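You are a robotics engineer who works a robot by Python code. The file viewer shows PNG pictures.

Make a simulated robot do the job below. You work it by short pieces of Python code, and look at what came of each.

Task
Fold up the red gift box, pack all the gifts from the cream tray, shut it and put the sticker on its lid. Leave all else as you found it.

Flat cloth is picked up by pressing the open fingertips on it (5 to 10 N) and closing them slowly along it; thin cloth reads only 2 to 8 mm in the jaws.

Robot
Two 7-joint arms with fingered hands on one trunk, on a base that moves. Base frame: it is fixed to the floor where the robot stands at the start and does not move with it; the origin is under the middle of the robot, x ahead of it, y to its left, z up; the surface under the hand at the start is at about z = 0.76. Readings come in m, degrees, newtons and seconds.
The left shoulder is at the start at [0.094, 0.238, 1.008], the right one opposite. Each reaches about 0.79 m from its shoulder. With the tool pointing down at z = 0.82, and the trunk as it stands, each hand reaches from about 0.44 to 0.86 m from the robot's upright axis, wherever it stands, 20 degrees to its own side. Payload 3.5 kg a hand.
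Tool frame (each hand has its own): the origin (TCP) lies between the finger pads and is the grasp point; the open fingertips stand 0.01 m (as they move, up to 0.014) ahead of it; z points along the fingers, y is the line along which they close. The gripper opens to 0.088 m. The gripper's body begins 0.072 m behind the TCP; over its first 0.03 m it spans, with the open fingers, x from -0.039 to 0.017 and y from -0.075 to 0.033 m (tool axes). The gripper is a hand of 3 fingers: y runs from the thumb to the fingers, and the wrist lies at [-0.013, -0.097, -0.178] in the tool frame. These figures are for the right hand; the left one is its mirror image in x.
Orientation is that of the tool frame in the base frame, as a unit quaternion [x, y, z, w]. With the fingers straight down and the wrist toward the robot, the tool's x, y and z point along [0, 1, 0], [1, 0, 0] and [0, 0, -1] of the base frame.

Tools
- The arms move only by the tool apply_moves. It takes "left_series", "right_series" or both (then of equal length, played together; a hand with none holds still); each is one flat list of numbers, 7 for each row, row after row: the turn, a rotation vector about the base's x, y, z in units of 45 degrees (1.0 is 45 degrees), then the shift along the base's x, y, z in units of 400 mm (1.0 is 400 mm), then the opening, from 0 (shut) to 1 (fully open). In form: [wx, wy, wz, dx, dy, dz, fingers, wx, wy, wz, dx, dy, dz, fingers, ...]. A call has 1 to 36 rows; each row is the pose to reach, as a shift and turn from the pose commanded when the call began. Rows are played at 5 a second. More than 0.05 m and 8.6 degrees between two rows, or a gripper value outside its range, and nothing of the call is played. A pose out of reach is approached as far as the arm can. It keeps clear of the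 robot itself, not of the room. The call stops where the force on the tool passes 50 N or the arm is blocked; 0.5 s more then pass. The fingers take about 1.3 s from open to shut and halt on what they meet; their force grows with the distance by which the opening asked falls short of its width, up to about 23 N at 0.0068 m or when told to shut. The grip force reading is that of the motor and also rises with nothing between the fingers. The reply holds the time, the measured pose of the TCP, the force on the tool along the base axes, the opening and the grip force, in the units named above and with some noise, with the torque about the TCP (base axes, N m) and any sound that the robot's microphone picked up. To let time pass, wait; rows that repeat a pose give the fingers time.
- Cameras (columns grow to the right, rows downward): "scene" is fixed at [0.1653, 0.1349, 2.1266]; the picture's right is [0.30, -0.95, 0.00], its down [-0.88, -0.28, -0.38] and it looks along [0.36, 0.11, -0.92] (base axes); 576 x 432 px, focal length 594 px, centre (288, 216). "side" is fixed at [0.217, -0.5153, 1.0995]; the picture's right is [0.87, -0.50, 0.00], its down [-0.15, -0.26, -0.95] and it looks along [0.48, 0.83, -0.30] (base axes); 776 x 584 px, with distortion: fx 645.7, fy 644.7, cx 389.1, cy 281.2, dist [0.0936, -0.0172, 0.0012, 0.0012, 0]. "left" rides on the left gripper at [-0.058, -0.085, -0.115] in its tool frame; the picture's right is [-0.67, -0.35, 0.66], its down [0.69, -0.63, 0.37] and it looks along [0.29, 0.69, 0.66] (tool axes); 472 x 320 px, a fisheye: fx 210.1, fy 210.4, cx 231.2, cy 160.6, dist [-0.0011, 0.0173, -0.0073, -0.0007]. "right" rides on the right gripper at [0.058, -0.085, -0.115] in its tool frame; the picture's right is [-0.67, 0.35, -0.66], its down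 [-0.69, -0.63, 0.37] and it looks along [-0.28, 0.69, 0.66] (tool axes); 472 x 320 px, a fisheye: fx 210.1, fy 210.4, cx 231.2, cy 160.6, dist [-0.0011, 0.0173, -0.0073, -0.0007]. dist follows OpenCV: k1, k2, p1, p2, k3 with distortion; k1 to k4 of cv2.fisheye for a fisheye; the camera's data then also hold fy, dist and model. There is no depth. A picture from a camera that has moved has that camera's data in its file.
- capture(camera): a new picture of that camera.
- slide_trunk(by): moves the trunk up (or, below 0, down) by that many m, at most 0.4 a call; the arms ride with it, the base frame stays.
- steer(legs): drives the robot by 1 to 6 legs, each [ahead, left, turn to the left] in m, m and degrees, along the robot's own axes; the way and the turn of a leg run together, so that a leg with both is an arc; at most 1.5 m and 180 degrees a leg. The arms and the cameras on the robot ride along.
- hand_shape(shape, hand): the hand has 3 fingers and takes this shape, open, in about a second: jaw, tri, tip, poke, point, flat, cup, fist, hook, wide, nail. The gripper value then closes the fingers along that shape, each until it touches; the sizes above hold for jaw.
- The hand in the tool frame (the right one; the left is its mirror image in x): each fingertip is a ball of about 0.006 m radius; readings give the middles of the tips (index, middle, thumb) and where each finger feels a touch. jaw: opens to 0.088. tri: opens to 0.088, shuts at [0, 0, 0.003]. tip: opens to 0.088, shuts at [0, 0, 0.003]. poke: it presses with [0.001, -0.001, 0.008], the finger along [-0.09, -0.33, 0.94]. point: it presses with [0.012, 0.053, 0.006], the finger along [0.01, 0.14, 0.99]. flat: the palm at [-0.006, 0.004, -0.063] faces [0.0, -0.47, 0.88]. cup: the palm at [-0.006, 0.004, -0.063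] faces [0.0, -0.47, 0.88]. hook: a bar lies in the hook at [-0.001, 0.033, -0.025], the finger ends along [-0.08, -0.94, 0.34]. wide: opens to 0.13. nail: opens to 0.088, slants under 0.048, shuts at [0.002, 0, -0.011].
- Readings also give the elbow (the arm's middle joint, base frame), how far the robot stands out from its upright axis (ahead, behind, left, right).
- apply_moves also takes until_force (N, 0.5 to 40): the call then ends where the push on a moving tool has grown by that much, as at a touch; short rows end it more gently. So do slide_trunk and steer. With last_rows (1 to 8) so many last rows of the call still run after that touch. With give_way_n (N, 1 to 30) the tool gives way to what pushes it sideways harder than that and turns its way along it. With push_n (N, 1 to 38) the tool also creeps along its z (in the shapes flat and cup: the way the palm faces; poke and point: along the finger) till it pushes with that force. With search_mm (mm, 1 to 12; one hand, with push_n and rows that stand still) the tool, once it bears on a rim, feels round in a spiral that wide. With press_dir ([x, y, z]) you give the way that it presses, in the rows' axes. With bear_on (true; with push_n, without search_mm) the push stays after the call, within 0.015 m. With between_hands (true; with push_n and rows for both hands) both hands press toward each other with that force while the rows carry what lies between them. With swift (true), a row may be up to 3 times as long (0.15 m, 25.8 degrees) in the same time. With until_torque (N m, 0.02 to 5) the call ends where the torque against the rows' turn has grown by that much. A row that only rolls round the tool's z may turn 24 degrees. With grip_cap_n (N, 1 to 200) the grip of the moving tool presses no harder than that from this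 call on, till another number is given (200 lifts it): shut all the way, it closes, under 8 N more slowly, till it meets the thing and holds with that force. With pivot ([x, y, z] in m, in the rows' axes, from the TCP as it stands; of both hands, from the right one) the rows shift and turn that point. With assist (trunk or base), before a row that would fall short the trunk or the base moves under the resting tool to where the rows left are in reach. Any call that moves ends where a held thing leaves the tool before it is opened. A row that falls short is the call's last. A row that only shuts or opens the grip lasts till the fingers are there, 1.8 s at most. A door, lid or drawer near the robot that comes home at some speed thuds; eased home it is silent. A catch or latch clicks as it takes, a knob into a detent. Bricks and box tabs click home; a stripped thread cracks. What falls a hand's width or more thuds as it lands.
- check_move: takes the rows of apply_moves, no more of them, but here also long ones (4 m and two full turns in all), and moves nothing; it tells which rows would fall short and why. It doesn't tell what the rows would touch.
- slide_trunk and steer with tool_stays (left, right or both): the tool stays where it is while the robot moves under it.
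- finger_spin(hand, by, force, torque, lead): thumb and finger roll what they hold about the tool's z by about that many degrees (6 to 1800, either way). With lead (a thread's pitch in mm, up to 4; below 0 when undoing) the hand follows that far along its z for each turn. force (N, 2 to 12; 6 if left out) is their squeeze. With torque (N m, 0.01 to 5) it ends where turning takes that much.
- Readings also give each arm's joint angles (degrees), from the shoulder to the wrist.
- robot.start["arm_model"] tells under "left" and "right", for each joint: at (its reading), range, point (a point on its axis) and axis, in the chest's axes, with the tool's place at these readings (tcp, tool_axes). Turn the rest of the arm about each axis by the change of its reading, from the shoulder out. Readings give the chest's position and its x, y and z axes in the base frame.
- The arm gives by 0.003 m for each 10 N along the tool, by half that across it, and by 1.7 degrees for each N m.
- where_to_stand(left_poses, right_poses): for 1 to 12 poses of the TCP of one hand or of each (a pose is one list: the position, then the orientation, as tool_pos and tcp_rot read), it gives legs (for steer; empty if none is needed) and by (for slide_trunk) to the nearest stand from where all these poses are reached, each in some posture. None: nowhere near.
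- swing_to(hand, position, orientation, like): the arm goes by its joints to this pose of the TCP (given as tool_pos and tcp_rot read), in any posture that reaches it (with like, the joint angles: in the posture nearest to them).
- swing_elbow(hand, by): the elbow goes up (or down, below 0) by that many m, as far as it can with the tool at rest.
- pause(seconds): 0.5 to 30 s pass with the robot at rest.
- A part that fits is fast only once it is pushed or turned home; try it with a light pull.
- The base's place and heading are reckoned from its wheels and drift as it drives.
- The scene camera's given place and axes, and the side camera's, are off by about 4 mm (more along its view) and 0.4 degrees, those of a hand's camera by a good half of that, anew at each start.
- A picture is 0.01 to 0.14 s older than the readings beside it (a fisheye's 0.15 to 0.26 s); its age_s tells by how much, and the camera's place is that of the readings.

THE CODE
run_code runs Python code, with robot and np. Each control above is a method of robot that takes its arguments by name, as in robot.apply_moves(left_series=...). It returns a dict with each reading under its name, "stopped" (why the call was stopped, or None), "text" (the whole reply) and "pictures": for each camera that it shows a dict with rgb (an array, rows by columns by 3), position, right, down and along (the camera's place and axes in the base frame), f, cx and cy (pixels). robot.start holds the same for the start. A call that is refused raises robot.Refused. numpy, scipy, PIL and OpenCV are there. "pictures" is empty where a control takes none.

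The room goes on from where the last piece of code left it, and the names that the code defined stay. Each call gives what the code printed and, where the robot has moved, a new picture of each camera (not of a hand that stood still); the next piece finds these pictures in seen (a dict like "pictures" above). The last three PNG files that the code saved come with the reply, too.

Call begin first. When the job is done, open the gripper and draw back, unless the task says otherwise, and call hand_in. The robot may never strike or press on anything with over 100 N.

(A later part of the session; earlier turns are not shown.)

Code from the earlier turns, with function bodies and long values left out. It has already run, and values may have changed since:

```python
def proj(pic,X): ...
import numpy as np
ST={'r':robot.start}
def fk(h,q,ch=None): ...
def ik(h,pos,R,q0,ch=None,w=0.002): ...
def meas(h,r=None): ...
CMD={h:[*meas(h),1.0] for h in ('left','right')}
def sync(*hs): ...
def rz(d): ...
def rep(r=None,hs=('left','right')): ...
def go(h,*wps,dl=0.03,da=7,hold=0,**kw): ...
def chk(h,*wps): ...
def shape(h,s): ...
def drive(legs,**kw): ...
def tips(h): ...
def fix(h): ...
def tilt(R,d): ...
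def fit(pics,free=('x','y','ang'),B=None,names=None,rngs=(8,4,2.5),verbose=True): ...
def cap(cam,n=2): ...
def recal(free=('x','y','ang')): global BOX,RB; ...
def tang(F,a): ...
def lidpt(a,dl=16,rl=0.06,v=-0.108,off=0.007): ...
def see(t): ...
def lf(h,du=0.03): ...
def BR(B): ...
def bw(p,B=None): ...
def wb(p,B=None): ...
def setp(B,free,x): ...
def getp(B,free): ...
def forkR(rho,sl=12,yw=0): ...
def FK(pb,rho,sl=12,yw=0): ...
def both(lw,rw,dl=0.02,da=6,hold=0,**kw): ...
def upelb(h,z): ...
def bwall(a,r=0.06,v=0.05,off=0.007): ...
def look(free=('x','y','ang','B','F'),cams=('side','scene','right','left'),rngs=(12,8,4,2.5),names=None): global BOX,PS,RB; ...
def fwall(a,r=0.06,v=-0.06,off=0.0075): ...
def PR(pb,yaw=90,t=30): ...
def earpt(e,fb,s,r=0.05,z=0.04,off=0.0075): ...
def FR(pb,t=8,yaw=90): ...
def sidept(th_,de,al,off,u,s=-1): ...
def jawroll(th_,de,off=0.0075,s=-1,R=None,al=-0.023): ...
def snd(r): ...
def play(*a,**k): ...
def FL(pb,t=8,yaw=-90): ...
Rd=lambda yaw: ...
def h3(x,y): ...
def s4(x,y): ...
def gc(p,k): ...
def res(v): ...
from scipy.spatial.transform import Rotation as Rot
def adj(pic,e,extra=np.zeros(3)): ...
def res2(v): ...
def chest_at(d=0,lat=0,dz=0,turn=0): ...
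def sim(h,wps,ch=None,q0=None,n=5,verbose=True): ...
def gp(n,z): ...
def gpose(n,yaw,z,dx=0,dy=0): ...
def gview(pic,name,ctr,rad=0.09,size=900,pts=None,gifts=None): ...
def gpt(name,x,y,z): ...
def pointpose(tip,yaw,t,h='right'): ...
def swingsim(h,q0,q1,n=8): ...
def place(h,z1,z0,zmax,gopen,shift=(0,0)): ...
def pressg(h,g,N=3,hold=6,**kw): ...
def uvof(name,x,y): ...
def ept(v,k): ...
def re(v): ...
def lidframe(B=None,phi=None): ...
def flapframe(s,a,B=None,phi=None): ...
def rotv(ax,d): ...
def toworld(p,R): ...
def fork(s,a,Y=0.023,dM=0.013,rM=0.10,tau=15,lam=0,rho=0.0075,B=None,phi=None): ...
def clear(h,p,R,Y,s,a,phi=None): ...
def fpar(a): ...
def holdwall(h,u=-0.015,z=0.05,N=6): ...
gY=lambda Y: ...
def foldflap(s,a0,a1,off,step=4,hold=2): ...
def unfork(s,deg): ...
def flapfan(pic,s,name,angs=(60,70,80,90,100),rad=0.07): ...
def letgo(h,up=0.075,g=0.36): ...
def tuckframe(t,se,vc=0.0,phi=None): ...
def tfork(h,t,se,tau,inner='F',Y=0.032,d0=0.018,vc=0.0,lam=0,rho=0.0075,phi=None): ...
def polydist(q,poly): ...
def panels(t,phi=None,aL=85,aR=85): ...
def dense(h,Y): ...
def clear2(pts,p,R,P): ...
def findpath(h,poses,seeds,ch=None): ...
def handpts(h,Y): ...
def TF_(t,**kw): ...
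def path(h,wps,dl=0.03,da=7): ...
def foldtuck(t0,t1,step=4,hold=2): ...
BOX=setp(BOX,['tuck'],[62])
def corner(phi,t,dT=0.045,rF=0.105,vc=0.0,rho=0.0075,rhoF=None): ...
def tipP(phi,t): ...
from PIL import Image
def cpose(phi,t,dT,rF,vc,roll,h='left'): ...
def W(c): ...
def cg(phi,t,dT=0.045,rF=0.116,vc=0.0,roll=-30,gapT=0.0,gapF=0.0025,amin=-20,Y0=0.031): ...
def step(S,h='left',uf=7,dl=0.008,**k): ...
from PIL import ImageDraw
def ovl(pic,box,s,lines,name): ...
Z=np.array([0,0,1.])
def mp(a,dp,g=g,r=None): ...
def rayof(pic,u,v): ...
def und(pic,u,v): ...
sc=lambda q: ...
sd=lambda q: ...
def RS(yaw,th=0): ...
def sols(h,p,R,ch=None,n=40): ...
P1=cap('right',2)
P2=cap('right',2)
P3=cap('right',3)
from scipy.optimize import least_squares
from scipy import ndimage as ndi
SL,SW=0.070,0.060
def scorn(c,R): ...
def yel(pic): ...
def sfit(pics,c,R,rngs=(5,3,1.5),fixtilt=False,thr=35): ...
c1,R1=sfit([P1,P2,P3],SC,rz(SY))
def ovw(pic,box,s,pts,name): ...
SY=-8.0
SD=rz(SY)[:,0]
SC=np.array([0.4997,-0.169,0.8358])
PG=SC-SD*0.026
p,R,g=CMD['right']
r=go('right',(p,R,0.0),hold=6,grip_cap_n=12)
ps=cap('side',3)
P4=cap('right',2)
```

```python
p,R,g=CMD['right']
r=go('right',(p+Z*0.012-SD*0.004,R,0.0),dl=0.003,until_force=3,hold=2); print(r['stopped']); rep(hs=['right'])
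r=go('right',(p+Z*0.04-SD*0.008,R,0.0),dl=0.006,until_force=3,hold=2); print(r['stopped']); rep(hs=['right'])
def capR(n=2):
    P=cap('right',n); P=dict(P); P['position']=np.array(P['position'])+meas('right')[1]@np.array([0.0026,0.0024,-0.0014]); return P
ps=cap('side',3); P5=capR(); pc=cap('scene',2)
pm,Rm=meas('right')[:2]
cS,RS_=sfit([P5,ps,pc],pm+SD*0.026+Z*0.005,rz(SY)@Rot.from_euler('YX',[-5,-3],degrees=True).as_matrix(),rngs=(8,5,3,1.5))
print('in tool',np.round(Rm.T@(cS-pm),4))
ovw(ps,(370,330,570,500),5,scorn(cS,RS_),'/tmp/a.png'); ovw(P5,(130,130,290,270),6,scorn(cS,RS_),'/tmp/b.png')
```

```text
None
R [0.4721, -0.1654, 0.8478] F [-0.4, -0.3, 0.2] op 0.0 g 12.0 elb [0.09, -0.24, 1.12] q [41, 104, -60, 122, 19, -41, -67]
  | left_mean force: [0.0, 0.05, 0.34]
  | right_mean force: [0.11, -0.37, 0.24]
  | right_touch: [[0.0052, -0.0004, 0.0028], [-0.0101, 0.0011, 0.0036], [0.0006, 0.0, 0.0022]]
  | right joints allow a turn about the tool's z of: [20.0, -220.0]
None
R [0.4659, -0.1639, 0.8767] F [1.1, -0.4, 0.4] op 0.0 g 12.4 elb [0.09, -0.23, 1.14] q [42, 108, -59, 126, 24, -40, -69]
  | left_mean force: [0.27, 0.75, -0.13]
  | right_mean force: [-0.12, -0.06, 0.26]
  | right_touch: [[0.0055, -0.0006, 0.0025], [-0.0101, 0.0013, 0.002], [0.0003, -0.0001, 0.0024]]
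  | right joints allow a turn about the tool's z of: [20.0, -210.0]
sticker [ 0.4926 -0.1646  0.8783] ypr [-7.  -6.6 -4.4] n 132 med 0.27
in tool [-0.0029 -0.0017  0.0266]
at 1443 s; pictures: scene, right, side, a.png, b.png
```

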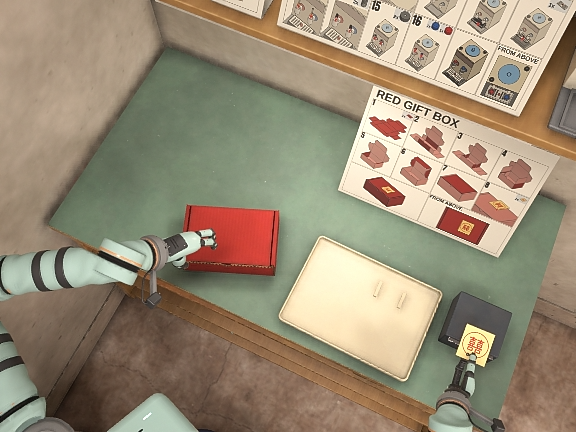

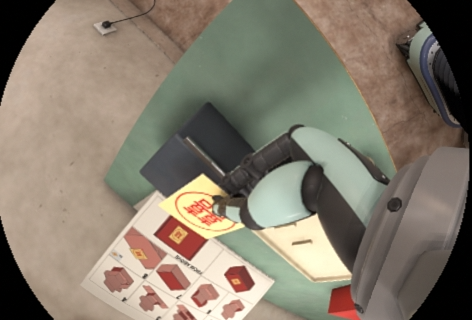

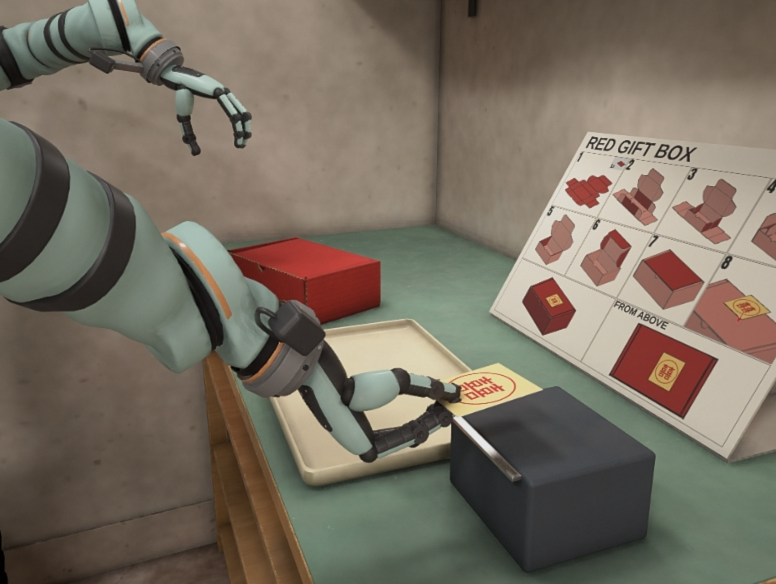

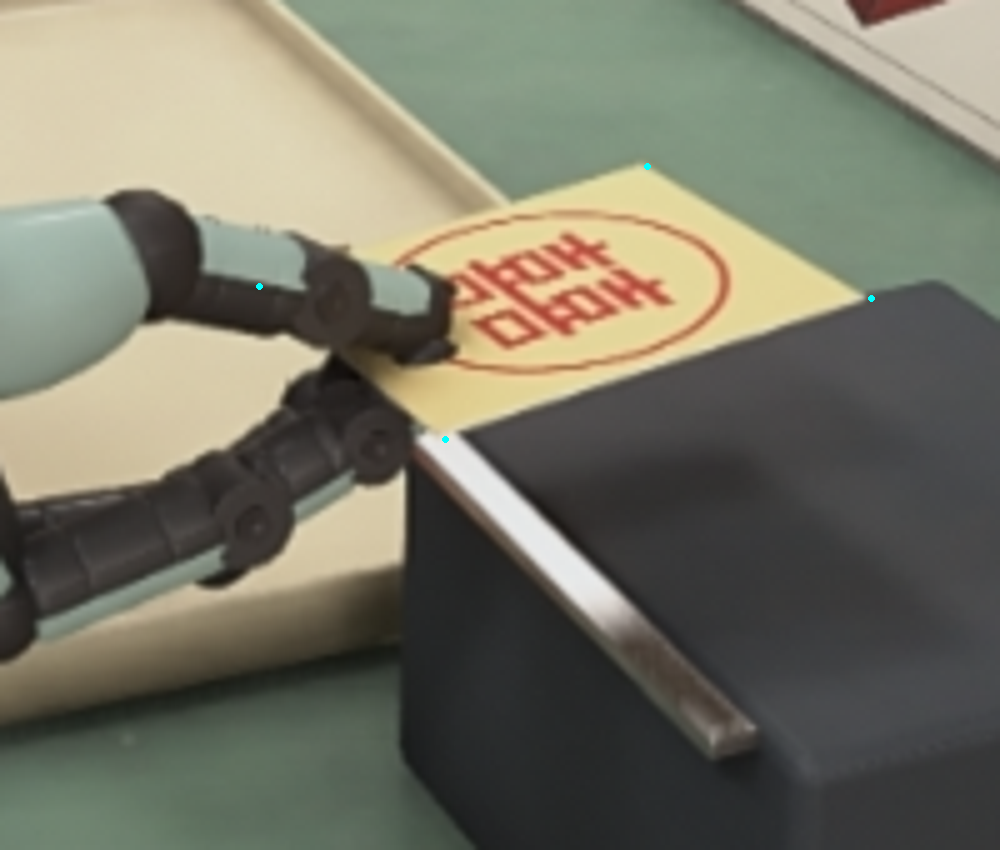

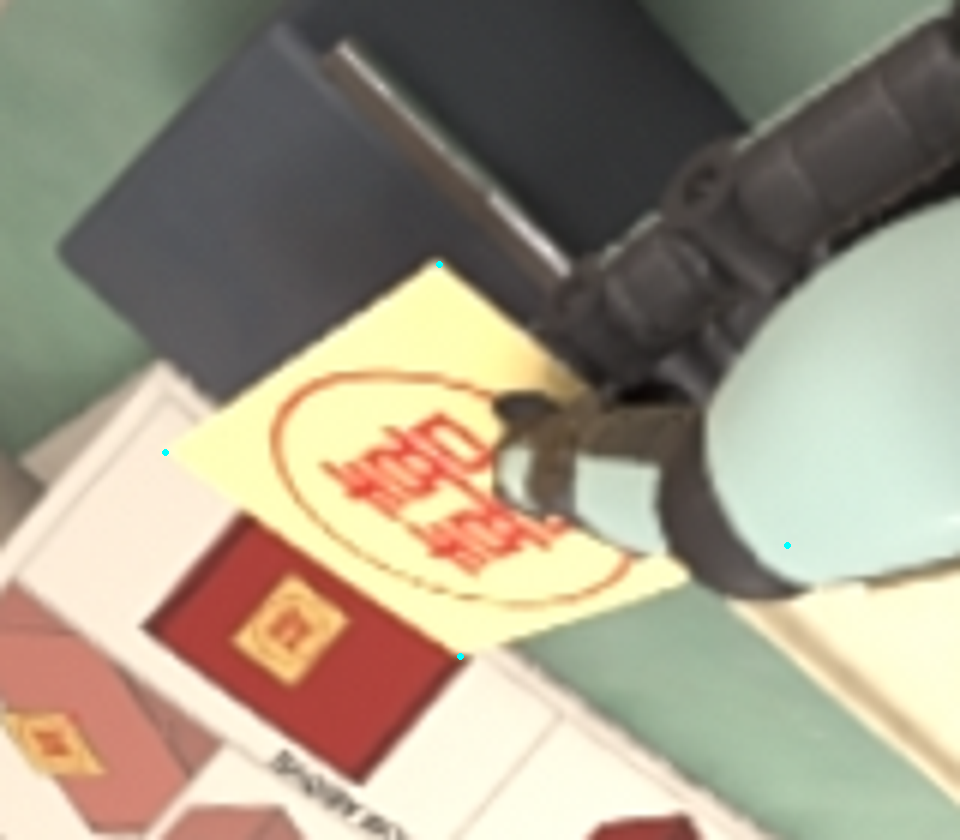

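```python
TS=Rm.T@(cS-pm); QS=Rm.T@RS_     # sticker in the right tool frame
ZL=0.0735
def spose(tau,dz=0.0,du=0.0,dv=0.0,dyaw=0.0):
    Rs=rz(BOX['ang']+dyaw)@Rot.from_euler('Y',tau,degrees=True).as_matrix()
    far=bw([0.035+du,-0.020+dv,ZL+dz]); c=far-Rs[:,0]*0.035; R=Rs@QS.T
    return c-R@TS,R
pR,RR=spose(25); print(wb(pR),np.round(rz(BOX['ang']).T@RR,2))
hp=[(wb(pR+RR@q),r) for q,r in dense('right',0.006)]; print('lowest',sorted([(round(X[2]-r,4),round(X[0],3)) for X,r in hp])[:4])
for d,lat,turn in [(0,0,0),(0.05,0,5),(0.07,0.0,10),(0.08,-0.02,10)]:
    ch=chest_at(d,lat,0,turn); print(d,lat,turn)
    q,e,ea=ik('right',pR,RR,np.array([82,30,-60,107,97,-127,-50.]),ch); print('  R',np.round(q).astype(int),round(e*1000,1))
    for yw in (-70,-85,-100):
        RL=Rd(BOX['ang']+yw); pL=bw([0.028,-0.020,0.085]); q,e,ea=ik('left',pL,RL,np.array([92,50,-57,90,120,-80,20.]),ch)
        hl=[(wb(pL+RL@q_),r) for q_,r in dense('left',0.006)]
        print('  L',yw,np.round(q).astype(int),round(e*1000,1),np.round(fk('left',q,ch)[2][3],2),'gap',round(min(np.linalg.norm(a-b)-r1-r2 for a,r1 in hp for b,r2 in hl),3))
```

```text
[-0.0203 -0.0227  0.1007] [[-0.04 -0.53  0.85]
 [-1.    0.08 -0.  ]
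 [-0.06 -0.85 -0.53]]
lowest [(np.float64(0.0835), np.float64(-0.034)), (np.float64(0.0839), np.float64(-0.043)), (np.float64(0.0843), np.float64(-0.052)), (np.float64(0.0844), np.float64(-0.033))]
0 0 0
  R [  91   11  -58   64   85 -100  -93] 0.0
  L -70 [ 82  42 -57  64 109 -68  -6] 0.0 [0.33 0.63 1.02] gap 0.008
  L -85 [ 83  37 -52  52 120 -79 -25] 0.0 [0.33 0.61 1.02] gap 0.03
  L -100 [ 88  30 -48  34 128 -94 -43] 0.0 [0.34 0.57 1.03] gap 0.025
0.05 0 5
  R [  83   19  -56   86   88 -113  -75] 0.0
  L -70 [ 82  42 -59  75 105 -67   2] 0.0 [0.34 0.66 1.02] gap 0.008
  L -85 [ 82  38 -54  66 117 -76 -18] 0.0 [0.35 0.64 1.01] gap 0.03
  L -100 [ 84  32 -50  54 126 -90 -33] 0.0 [0.36 0.61 1.01] gap 0.025
0.07 0.0 10
  R [  80   26  -55   97   91 -118  -65] 0.0
  L -70 [ 84  36 -60  74 104 -67   2] 0.0 [0.35 0.66 1.01] gap 0.008
  L -85 [ 84  32 -56  65 116 -77 -18] 0.0 [0.35 0.64 1.01] gap 0.03
  L -100 [ 86  26 -52  53 125 -90 -33] 0.0 [0.36 0.61 1.01] gap 0.025
0.08 -0.02 10
  R [  81   23  -56   95   91 -119  -63] 0.0
  L -70 [ 82  40 -59  78 105 -68   2] 0.0 [0.34 0.66 1.01] gap 0.008
  L -85 [ 82  36 -55  70 116 -77 -17] 0.0 [0.35 0.64 1.01] gap 0.03
  L -100 [ 84  31 -51  59 126 -90 -32] 0.0 [0.36 0.62 1.01] gap 0.025
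at 1443 s; pictures: none, as the robot has not moved
```

```python
sync('left'); shape('left','poke'); sync('left'); print(CMD['left'][2],ST['r']['left_fingertips'])
w=(bw([-0.04,0.12,0.23]),Rd(BOX['ang']-88),CMD['left'][2]); print(chk('left',w)); go('left',w,dl=0.03); rep(hs=['left'])
p,R,g=CMD['right']
w1=(np.array([0.475,-0.08,0.95]),RS(-5,8),0.0); w2=(np.array([0.50,0.08,0.95]),RS(3,18),0.0)
print(chk('right',w1,w2)); sim('right',[w1[:2],w2[:2]])
r=go('right',w1,w2,dl=0.015,da=3,hold=1); print(r['stopped']); rep(hs=['right'])
```

```text
1.0 [[-0.002, 0.0016, 0.0031], [0.0079, -0.0029, -0.0344], [-0.0113, 0.0002, -0.0313]]
every row is in reach
left fingertips at the last pose, as now bent (base frame): [[0.516, 0.518, 0.987], [0.525, 0.525, 1.025], [0.507, 0.516, 1.021]]
L [0.5167, 0.521, 0.9898] F [-0.3, 0.0, 0.2] op 0.0004 g 0.1 elb [0.25, 0.75, 1.1] q [85, 72, -51, 86, 143, -90, -14]
  | right_touch: [[0.005, 0.0001, 0.0036], [-0.0099, 0.0008, 0.002], [0.0001, 0.0, 0.0026]]
  | left joints allow a turn about the tool's z of: [30.0, -170.0]
every row is in reach
right fingertips at the last pose, as now bent (base frame): [[0.504, 0.074, 0.948], [0.502, 0.09, 0.946], [0.505, 0.08, 0.955]]
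   [ 58 105 -51 133  69 -62 -91] err 0.0 mm elb [ 0.1  -0.24  1.14]
   [ 81  74 -57 127  90 -96 -80] err 0.0 mm elb [ 0.24 -0.18  1.08]
None
R [0.5011, 0.0784, 0.9533] F [0.5, -0.4, -0.1] op 0.0 g 11.8 elb [0.24, -0.18, 1.08] q [79, 74, -54, 128, 91, -98, -80]
  | right_touch: [[0.0022, -0.0002, 0.0035], [-0.0089, 0.001, 0.0024], [-0.0012, 0.0004, 0.003]]
  | right joints allow a turn about the tool's z of: [180.0, -140.0]
at 1451 s; pictures: scene, right, left, side
```

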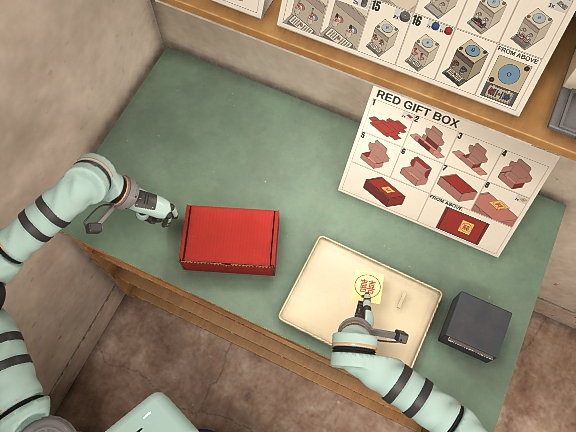

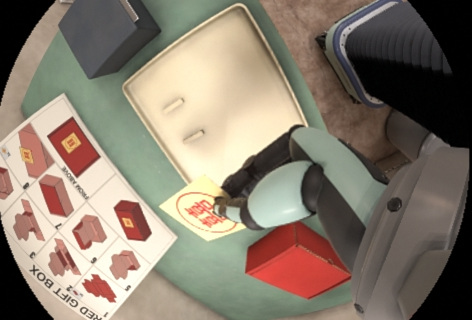

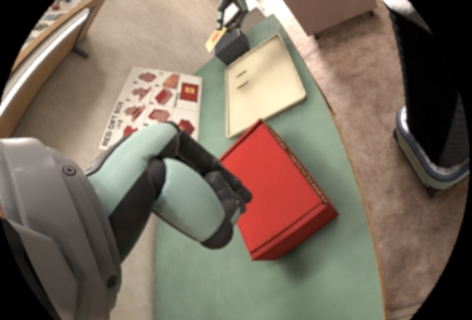

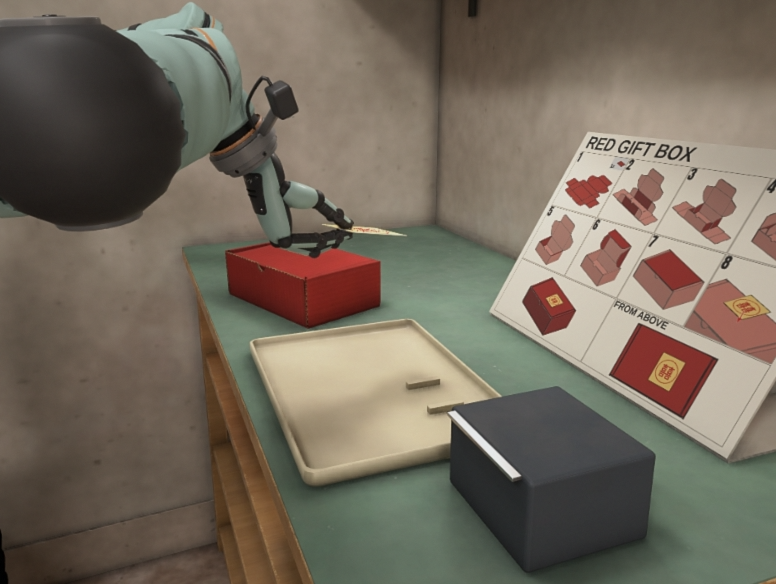

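```python
drive([[0.05,0,5]]); print(ST['r']['robot x, y, heading'],ST['r']['stopped']); sync('left','right'); CMD['right'][2]=0.0; rep(hs=['left','right'])
pss,bs=recal()
w3=spose(22,dz=0.09,dv=-0.09,du=-0.02)+(0.0,); w4=spose(25,dz=0.035)+(0.0,)
print(chk('right',w3,w4,spose(25)+(0.0,)))
```

```text
[0.0004, 0.2925, 5.4] [0.61, 0.238, 0.526, 0.531] None
[0.0004, 0.2925, 5.4] None
L [0.5431, 0.5745, 0.9895] F [-0.2, -0.3, -0.1] op 0.0004 g 0.1 elb [0.26, 0.78, 1.1] q [85, 72, -51, 86, 142, -90, -14]
R [0.5678, 0.1331, 0.9539] F [-1.2, 0.2, -1.0] op 0.0 g 12.0 elb [0.33, -0.15, 1.08] q [79, 74, -54, 128, 91, -98, -80]
  | right_touch: [[0.0029, 0.001, 0.0025], [-0.0086, 0.0009, 0.0017], [-0.0011, -0.0006, 0.0019]]
scene fit {'x': 585.1, 'y': 415.8, 'ang': 13.6} n [282] med 0.34
side fit {'x': 585.7, 'y': 414.0, 'ang': 13.7} n [250] med 0.38
left fit {'x': 582.7, 'y': 412.9, 'ang': 13.6} n [256] med 0.39
right fit {'x': 584.0, 'y': 428.6, 'ang': 13.8} n [98] med 0.12
every row is in reach
right fingertips at the last pose, as now bent (base frame): [[0.573, 0.383, 0.856], [0.57, 0.395, 0.856], [0.575, 0.388, 0.863]]
at 1453 s; pictures: scene, right, left, side
```

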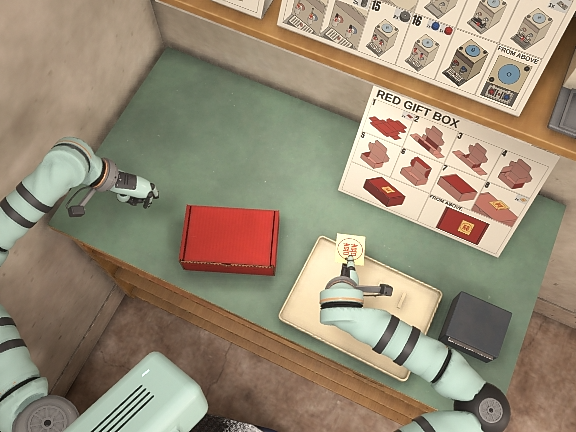

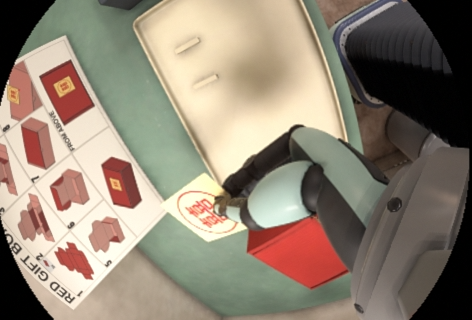

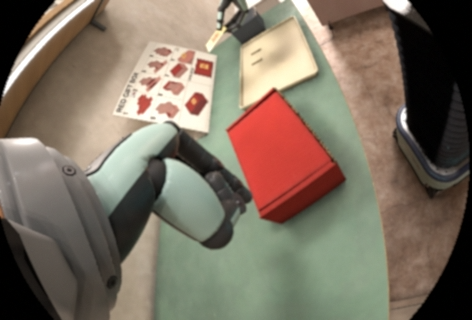

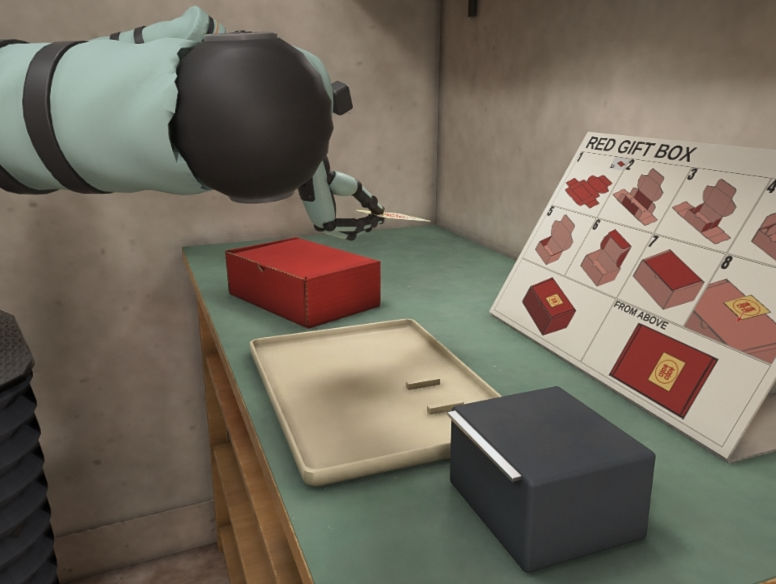

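```python
BOX['c']=np.array([0.5845,0.414,0.761]); BOX['ang']=13.7
w3=spose(22,dz=0.085,dv=-0.09,du=-0.02)+(0.0,); w4=spose(25,dz=0.05)+(0.0,); w5=spose(25,dz=0.02)+(0.0,)
r=go('right',w3,w4,dl=0.015,da=3); r=go('right',w5,dl=0.008,until_force=2,hold=2); print(r['stopped']); fix('right'); rep(hs=['right'])
def stick(cams=('scene','left','right','side'),c=None,R=None):
    pm,Rm=meas('right')[:2]; c=pm+Rm@TS if c is None else c; R=Rm@QS if R is None else R; out={}
    for k in cams:
        P=capR(2) if k=='right' else cap(k,2); out[k]=P
    c2,R2=sfit(list(out.values()),c,R,rngs=(4,2.5,1.5))
    print('corners',np.round([wb(x) for x in scorn(c2,R2)],4).tolist()); print('by hand',np.round([wb(x) for x in scorn(c,R)],4).tolist())
    return out,c2,R2
PP,c2,R2=stick()
ovw(PP['scene'],(170,190,290,290),8,scorn(c2,R2),'/tmp/a.png'); ovw(PP['left'],(190,60,370,240),5,scorn(c2,R2),'/tmp/b.png'); ovw(PP['side'],(210,170,400,335),4.5,scorn(c2,R2),'/tmp/c.png')
```

```text
None
R [0.5698, 0.387, 0.8806] F [-0.2, -0.7, 0.2] op 0.0 g 12.1 elb [0.42, 0.09, 1.05] q [95, 27, -68, 89, 96, -102, -72]
  | right_touch: [[0.0026, 0.0011, 0.0029], [-0.0088, 0.0011, 0.0025], [-0.0025, 0.0002, 0.0031]]
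  | right joints allow a turn about the tool's z of: [140.0, -190.0]
sticker [0.5922 0.395  0.8694] ypr [13.2 22.8  4.3] n 170 med 0.52
corners [[-0.0281, 0.0099, 0.1241], [-0.0304, -0.0499, 0.1199], [0.0342, -0.0504, 0.0928], [0.0364, 0.0094, 0.097]]
by hand [[-0.0287, 0.01, 0.122], [-0.0289, -0.05, 0.122], [0.0345, -0.0502, 0.0923], [0.0347, 0.0098, 0.0923]]
at 1460 s; pictures: scene, right, side, a.png, b.png, c.png
```

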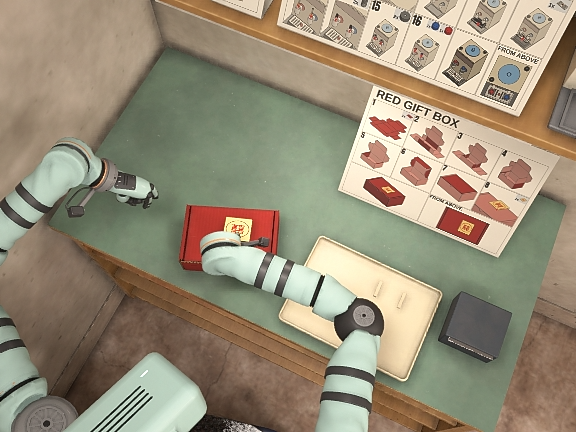

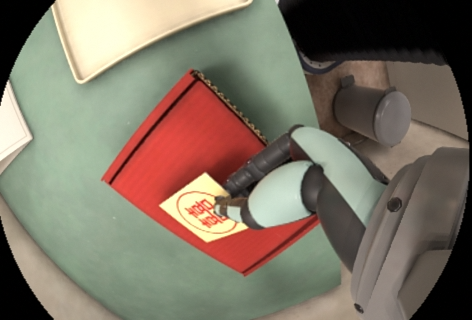

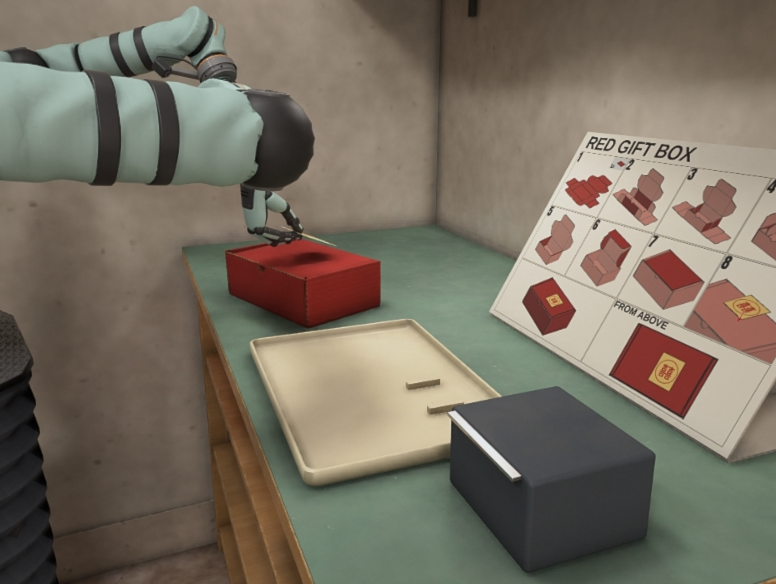

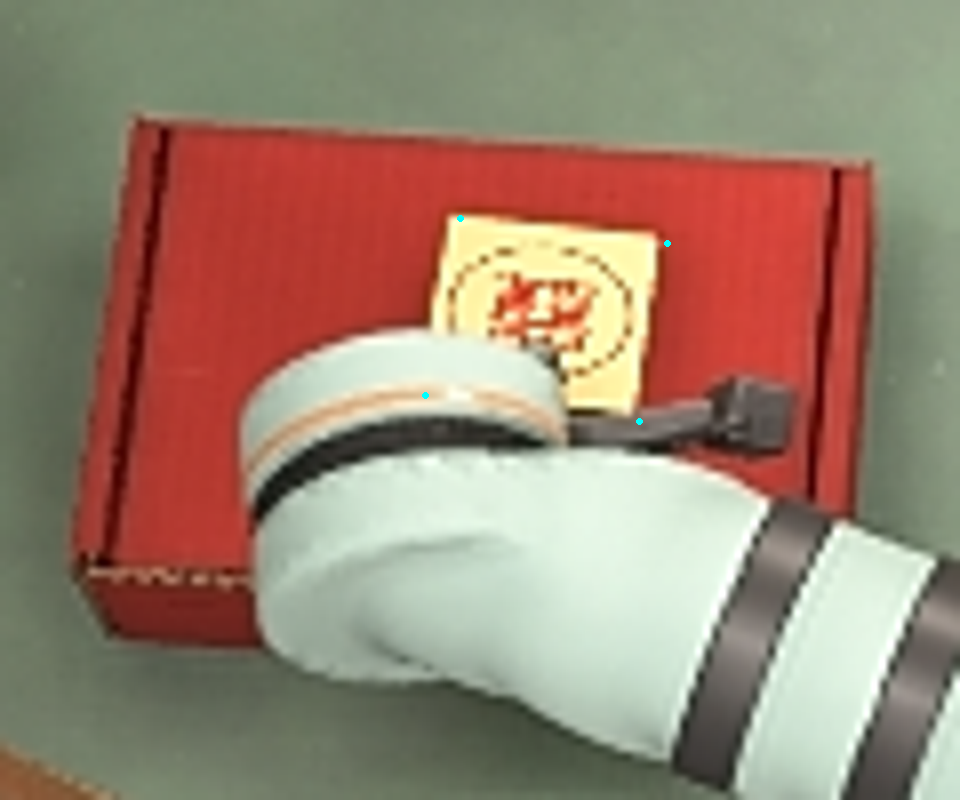

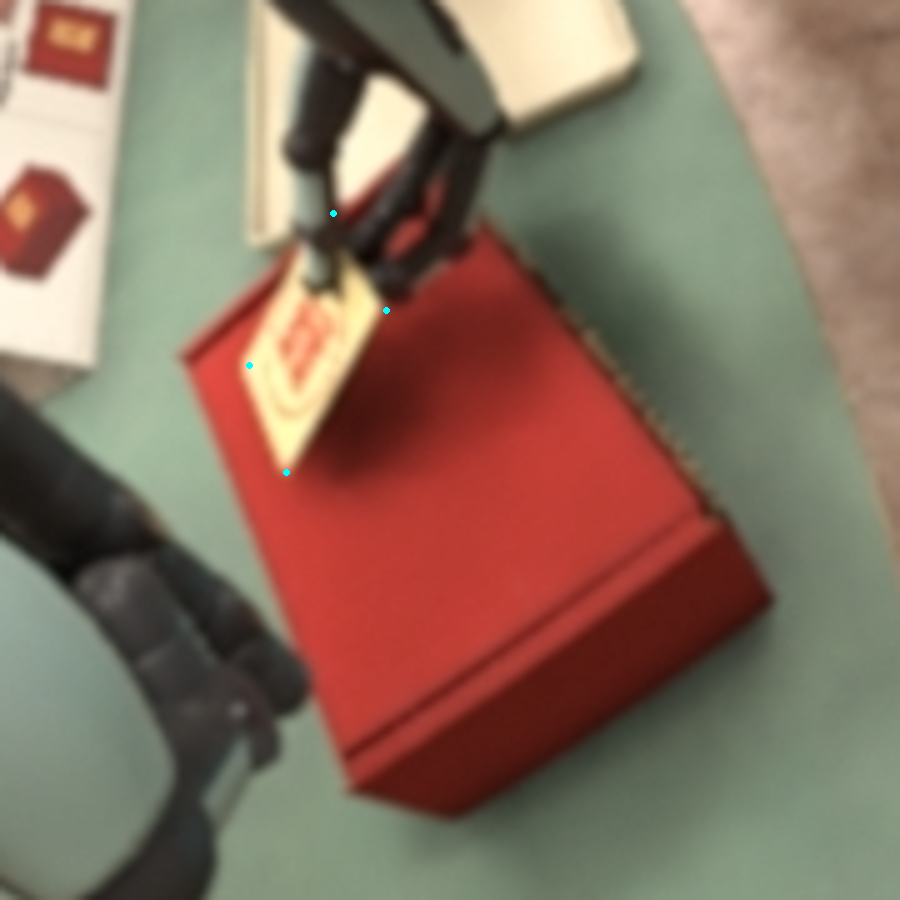

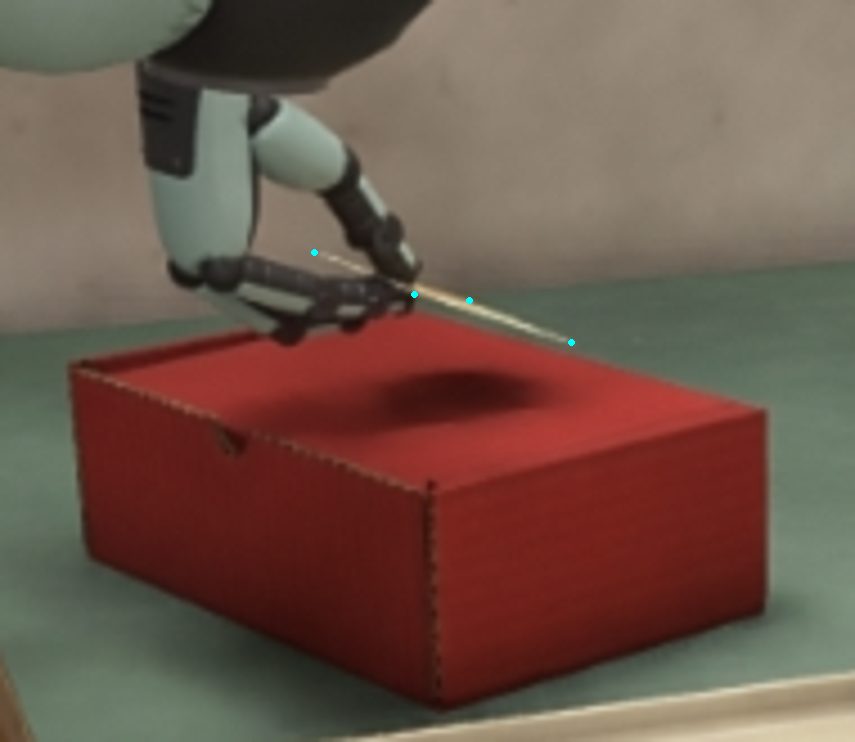

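```python
def regpics(cams=('scene','left','right','side'),n=3):
    out={}
    for k in cams:
        P=dict(capR(n) if k=='right' else cap(k,n)); print(k,end=' ')
        b=fit([P],('x','y'),rngs=(5,3,2)); d=BOX['c']-b['c']
        if np.linalg.norm(d)<0.007: P['position']=np.array(P['position'])+d
        out[k]=P
    return out
PP=regpics()
c2,R2=sfit(list(PP.values()),c2,R2,rngs=(3,2,1.5)); print(np.round([wb(x) for x in scorn(c2,R2)],4).tolist())
c3,R3=sfit([PP['right']],c2,R2,rngs=(3,2,1.5)); print(np.round([wb(x) for x in scorn(c3,R3)],4).tolist())
c4,R4=sfit([PP[k] for k in ('scene','left','side')],c2,R2,rngs=(3,2,1.5)); print(np.round([wb(x) for x in scorn(c4,R4)],4).tolist())
ovw(PP['right'],(90,60,330,290),4,scorn(c2,R2)+[bw([a*0.0707,b*0.11,0.074]) for a in (1,-1) for b in (1,-1)],'/tmp/a.png')
ovw(PP['left'],(190,60,370,240),5,scorn(c2,R2)+[bw([a*0.0707,b*0.11,0.074]) for a in (1,-1) for b in (1,-1)],'/tmp/b.png')
ovw(PP['scene'],(170,190,290,290),8,scorn(c2,R2)+[bw([a*0.0707,b*0.11,0.074]) for a in (1,-1) for b in (1,-1)],'/tmp/c.png')
```

```text
scene fit {'x': 585.1, 'y': 416.3} n [191] med 0.39
left fit {'x': 584.3, 'y': 414.4} n [227] med 0.37
right fit {'x': 582.3, 'y': 413.7} n [126] med 0.38
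side fit {'x': 585.6, 'y': 413.6} n [232] med 0.45
sticker [0.5939 0.3953 0.869 ] ypr [13.9 22.7  4.6] n 170 med 0.27
[[-0.0268, 0.0094, 0.1237], [-0.0284, -0.0504, 0.1193], [0.0361, -0.0502, 0.0922], [0.0378, 0.0097, 0.0967]]
sticker [0.5928 0.394  0.8719] ypr [13.5 23.7  3.4] n 46 med 0.04
[[-0.0279, 0.0087, 0.1266], [-0.0296, -0.0512, 0.1233], [0.0345, -0.0515, 0.0952], [0.0362, 0.0084, 0.0985]]
sticker [0.5938 0.3949 0.8686] ypr [14.8 22.4  4.7] n 124 med 0.46
[[-0.0274, 0.0085, 0.1232], [-0.0282, -0.0513, 0.1186], [0.0365, -0.0501, 0.092], [0.0373, 0.0097, 0.0965]]
at 1460 s; pictures: a.png, b.png, c.png
```

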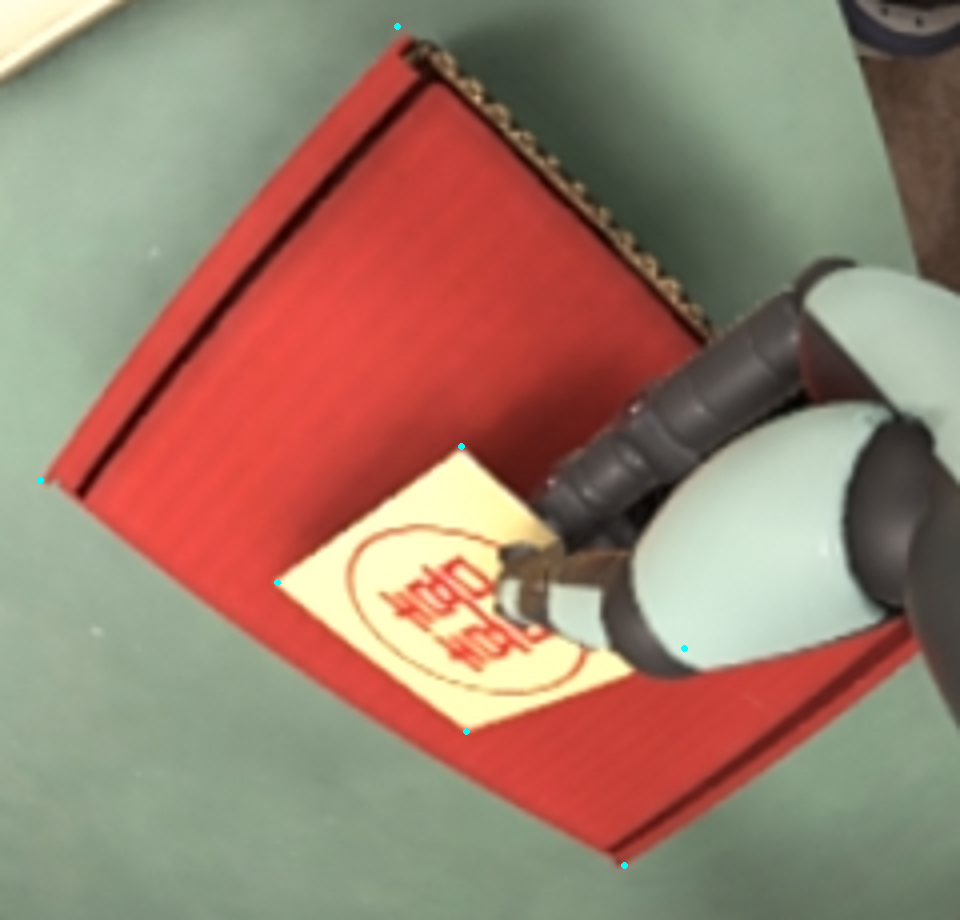

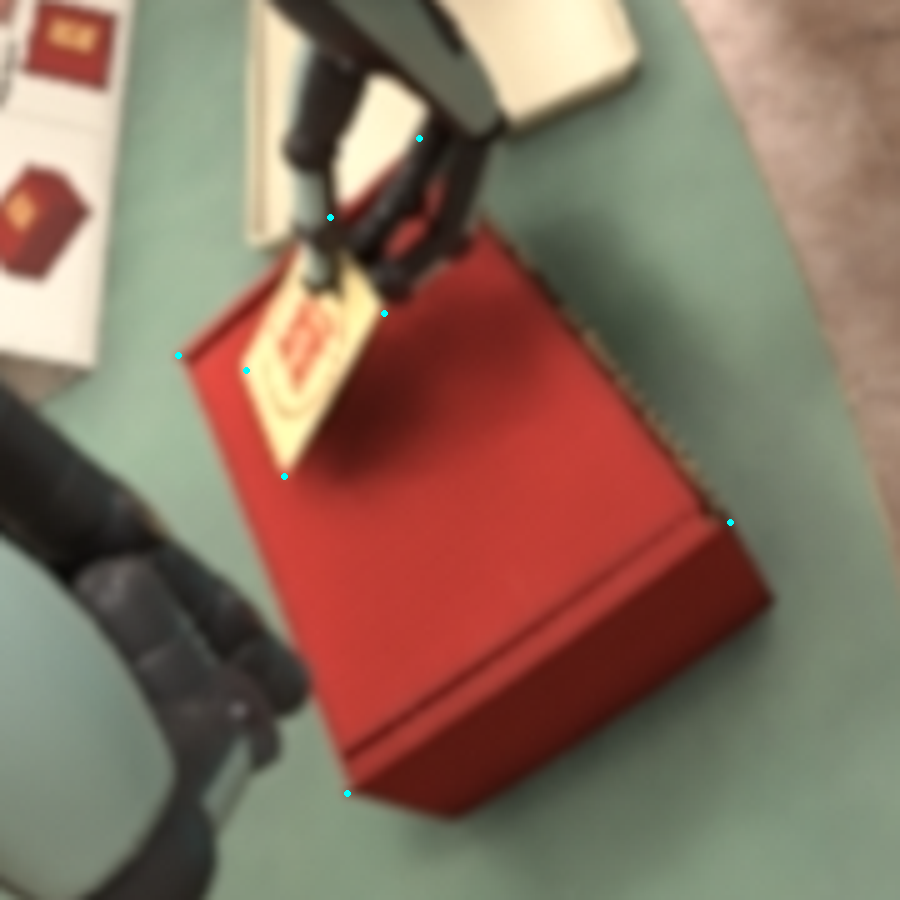

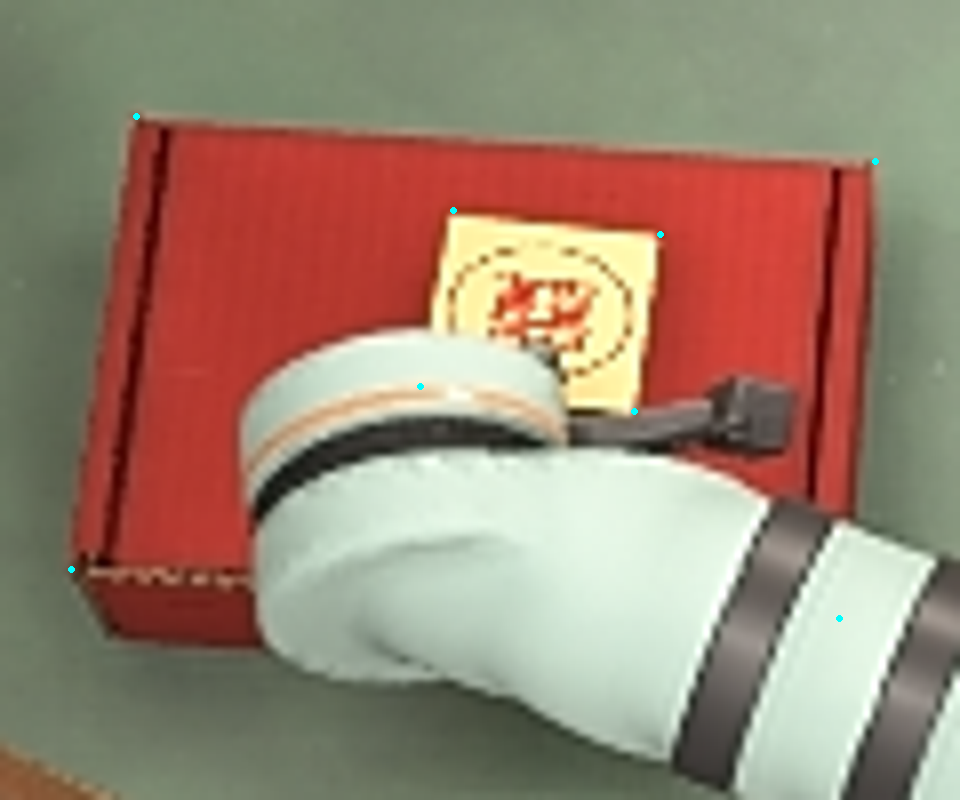

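```python
pC,RC,_=CMD['right']; TS=RC.T@(c2-pC); QS=RC.T@R2
w=spose(24,dz=0.004)+(0.0,); hp=[(wb(w[0]+w[1]@q),r) for q,r in dense('right',0.006)]; print('lowest',sorted([(round(X[2]-r,4),round(X[0],3)) for X,r in hp])[:3])
r=go('right',spose(24,dz=0.016)+(0.0,),w,dl=0.004,da=2,until_force=2,hold=2); print(r['stopped']); fix('right'); rep(hs=['right'])
RL=tilt(Rd(BOX['ang']-88),-15); TIPL=np.array([-0.002,0.0016,0.0031]); gL=CMD['left'][2]
def lp(u,v,z): return (bw([u,v,z])-RL@TIPL,RL,gL)
wl=[lp(0.03,0.06,0.16),lp(0.029,-0.02,0.11)]
hl=[(wb(wl[1][0]+RL@q_),r) for q_,r in dense('left',0.006)]; print('gap',min(np.linalg.norm(a-b)-r1-r2 for a,r1 in hp for b,r2 in hl))
print(chk('left',*wl,lp(0.029,-0.02,0.08)))
r=go('left',wl[0],dl=0.025); r=go('left',wl[1],dl=0.012,until_force=3,hold=2); print(r['stopped']); fix('left'); rep(hs=['left','right'])
print(np.round([wb(t) for t in tips('left')],4))
PP=regpics(('scene','right','side'))
pC,RC,_=CMD['right']; c2,R2=sfit(list(PP.values()),pC+RC@TS,RC@QS,rngs=(3,2,1.5)); print(np.round([wb(x) for x in scorn(c2,R2)],4).tolist())
ovw(PP['side'],(210,170,400,335),4.5,[],'/tmp/c.png')
```

```text
lowest [(np.float64(0.0885), np.float64(-0.035)), (np.float64(0.0886), np.float64(-0.035)), (np.float64(0.0891), np.float64(-0.044))]
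None
R [0.5685, 0.3869, 0.8664] F [0.2, -0.3, -0.1] op 0.0 g 12.0 elb [0.42, 0.09, 1.04] q [95, 25, -70, 87, 97, -104, -74]
  | right_touch: [[0.0026, 0.0017, 0.003], [-0.0091, 0.0012, 0.0035], [-0.0019, 0.0011, 0.0037]]
  | right joints allow a turn about the tool's z of: [150.0, -190.0]
gap 0.030091261910241925
every row is in reach
left fingertips at the last pose, as now bent (base frame): [[0.618, 0.401, 0.841], [0.623, 0.418, 0.882], [0.611, 0.413, 0.876]]
None
L [0.6177, 0.4044, 0.8741] F [0.3, -0.1, 0.0] op 0.0004 g 0.1 elb [0.34, 0.68, 1.01] q [79, 42, -51, 70, 128, -68, -31]
R [0.568, 0.389, 0.8668] F [1.6, 0.1, 0.6] op 0.0 g 12.4 elb [0.42, 0.1, 1.05] q [95, 25, -70, 87, 97, -104, -74]
  | right_touch: [[0.0028, 0.0011, 0.0032], [-0.0103, 0.0011, 0.0037], [-0.0024, -0.0005, 0.0029]]
  | left joints allow a turn about the tool's z of: [40.0, -40.0]
[[ 0.028  -0.0187  0.1106]
 [ 0.0378 -0.0039  0.1508]
 [ 0.0241 -0.0053  0.1448]]
scene fit {'x': 584.6, 'y': 415.7} n [168] med 1.21
right fit {'x': 584.2, 'y': 414.1} n [76] med 0.09
side fit {'x': 585.4, 'y': 413.5} n [214] med 0.43
sticker [0.5895 0.3959 0.8564] ypr [14.1 24.9  0.5] n 92 med 0.25
[[-0.0313, 0.011, 0.1104], [-0.0311, -0.049, 0.1099], [0.0324, -0.0485, 0.0805], [0.0322, 0.0115, 0.081]]
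at 1469 s; pictures: scene, right, left, side, c.png
```

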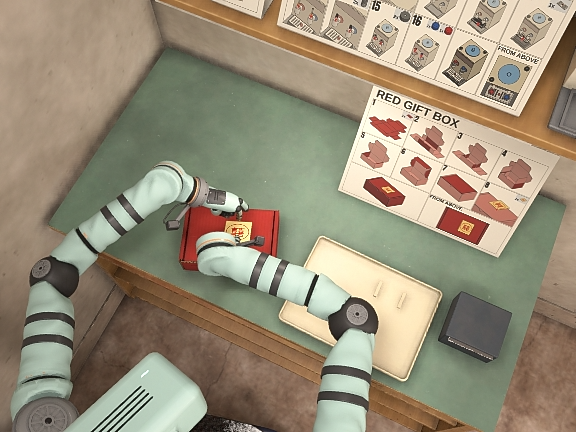

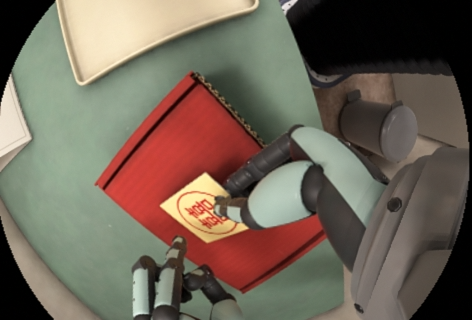

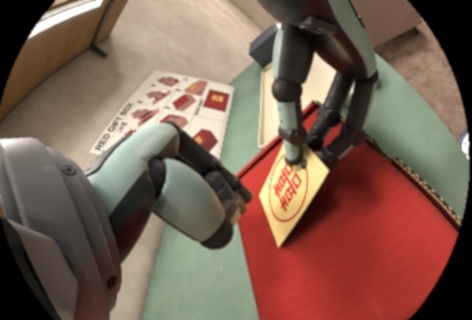

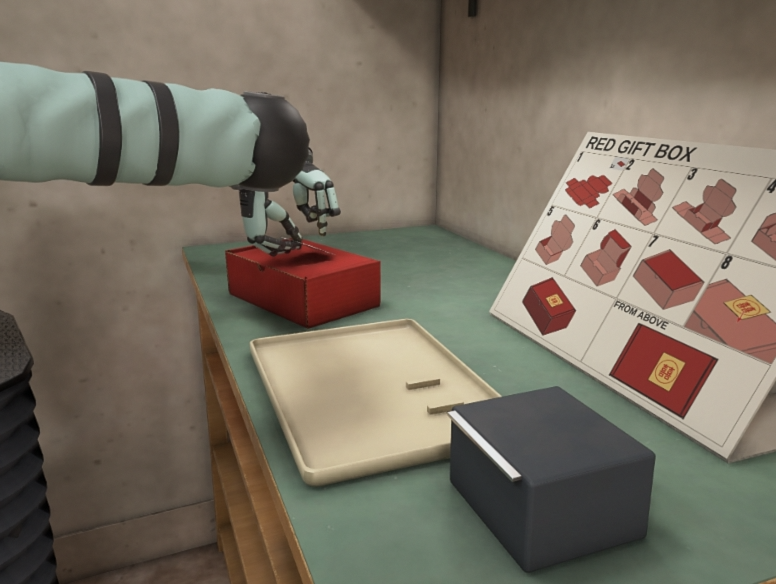

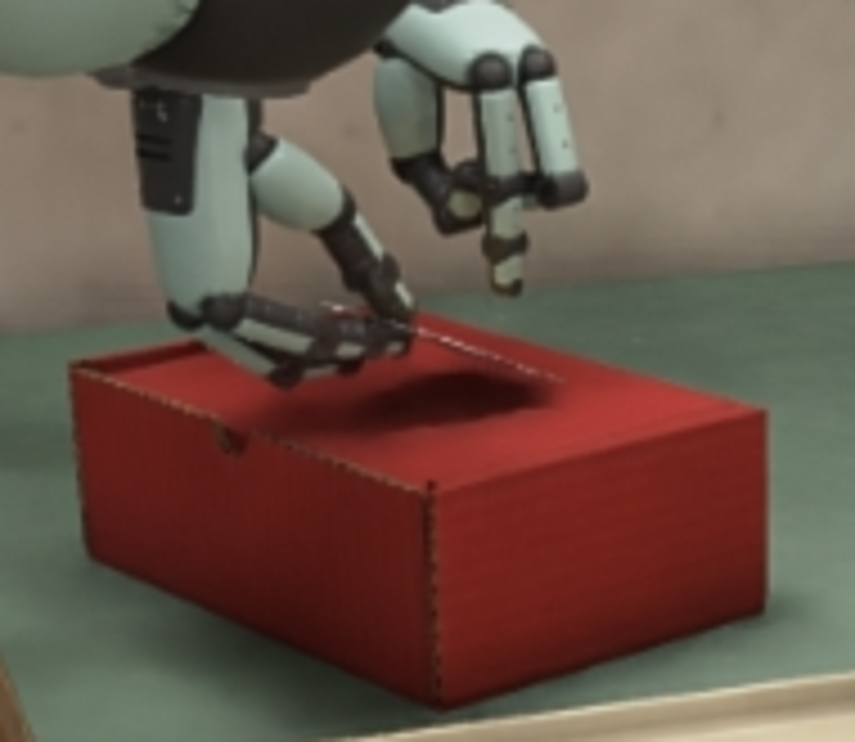

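```python
U=rz(BOX['ang'])[:,0]; V=rz(BOX['ang'])[:,1]
TS=RC.T@(c2-pC); QS=RC.T@R2
def inhand():
    P=capR(2); pm,Rm=meas('right')[:2]; c,R=sfit([P],pm+Rm@TS,Rm@QS,rngs=(3,2,1.5)); C=scorn(c,R)
    print('  px',np.round([np.ravel(proj(P,x))[:2] for x in C[1:]],1).tolist(),'box',np.round([wb(x) for x in C[2:]],4).tolist()); return P
inhand()
p=pC+U*0.0028-V*0.0015
for dz in (0.003,0.0055,0.0075):
    r=go('right',(p-Z*dz,RC,0.0),dl=0.0015,until_force=1.5,hold=3); print(dz,r['stopped'],np.round(wb(meas('right')[0]),4),ST['r'].get('right_mean force')); P=inhand()
    if r['stopped']: break
ovw(cap('side',3),(235,200,365,290),7,[],'/tmp/c.png'); ovw(cap('left',2),(220,100,380,280),5,[],'/tmp/b.png')
```

```text
sticker [0.5885 0.3955 0.8577] ypr [14.  25.2 -0. ] n 46 med 0.02
  px [[205.0, 171.7], [158.5, 205.1], [206.4, 242.7]] box [[0.0313, -0.0488, 0.0818], [0.0311, 0.0112, 0.0818]]
0.003 None [-0.0199 -0.0227  0.1016] [0.04, 0.07, 0.05]
sticker [0.5905 0.3938 0.8531] ypr [14.1 25.2  0.1] n 46 med 0.02
  px [[205.0, 171.6], [158.6, 205.1], [206.4, 242.8]] box [[0.0329, -0.0509, 0.0772], [0.0325, 0.0091, 0.0773]]
0.0055 None [-0.0194 -0.0237  0.0988] [0.15, 0.13, 0.25]
sticker [0.5907 0.3938 0.8509] ypr [14.2 22.6 -0.7] n 46 med 0.03
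  px [[205.1, 171.6], [157.1, 207.6], [206.0, 244.7]] box [[0.034, -0.0508, 0.0768], [0.0332, 0.0092, 0.0761]]
0.0075 None [-0.0191 -0.0234  0.0977] [-0.18, -0.02, 0.23]
sticker [0.5911 0.3944 0.8496] ypr [14.9 19.8 -2.3] n 45 med 0.05
  px [[204.0, 171.4], [155.4, 210.8], [205.9, 246.0]] box [[0.0357, -0.0498, 0.0779], [0.0336, 0.0101, 0.0756]]
at 1473 s; pictures: scene, right, side, c.png, b.png
```

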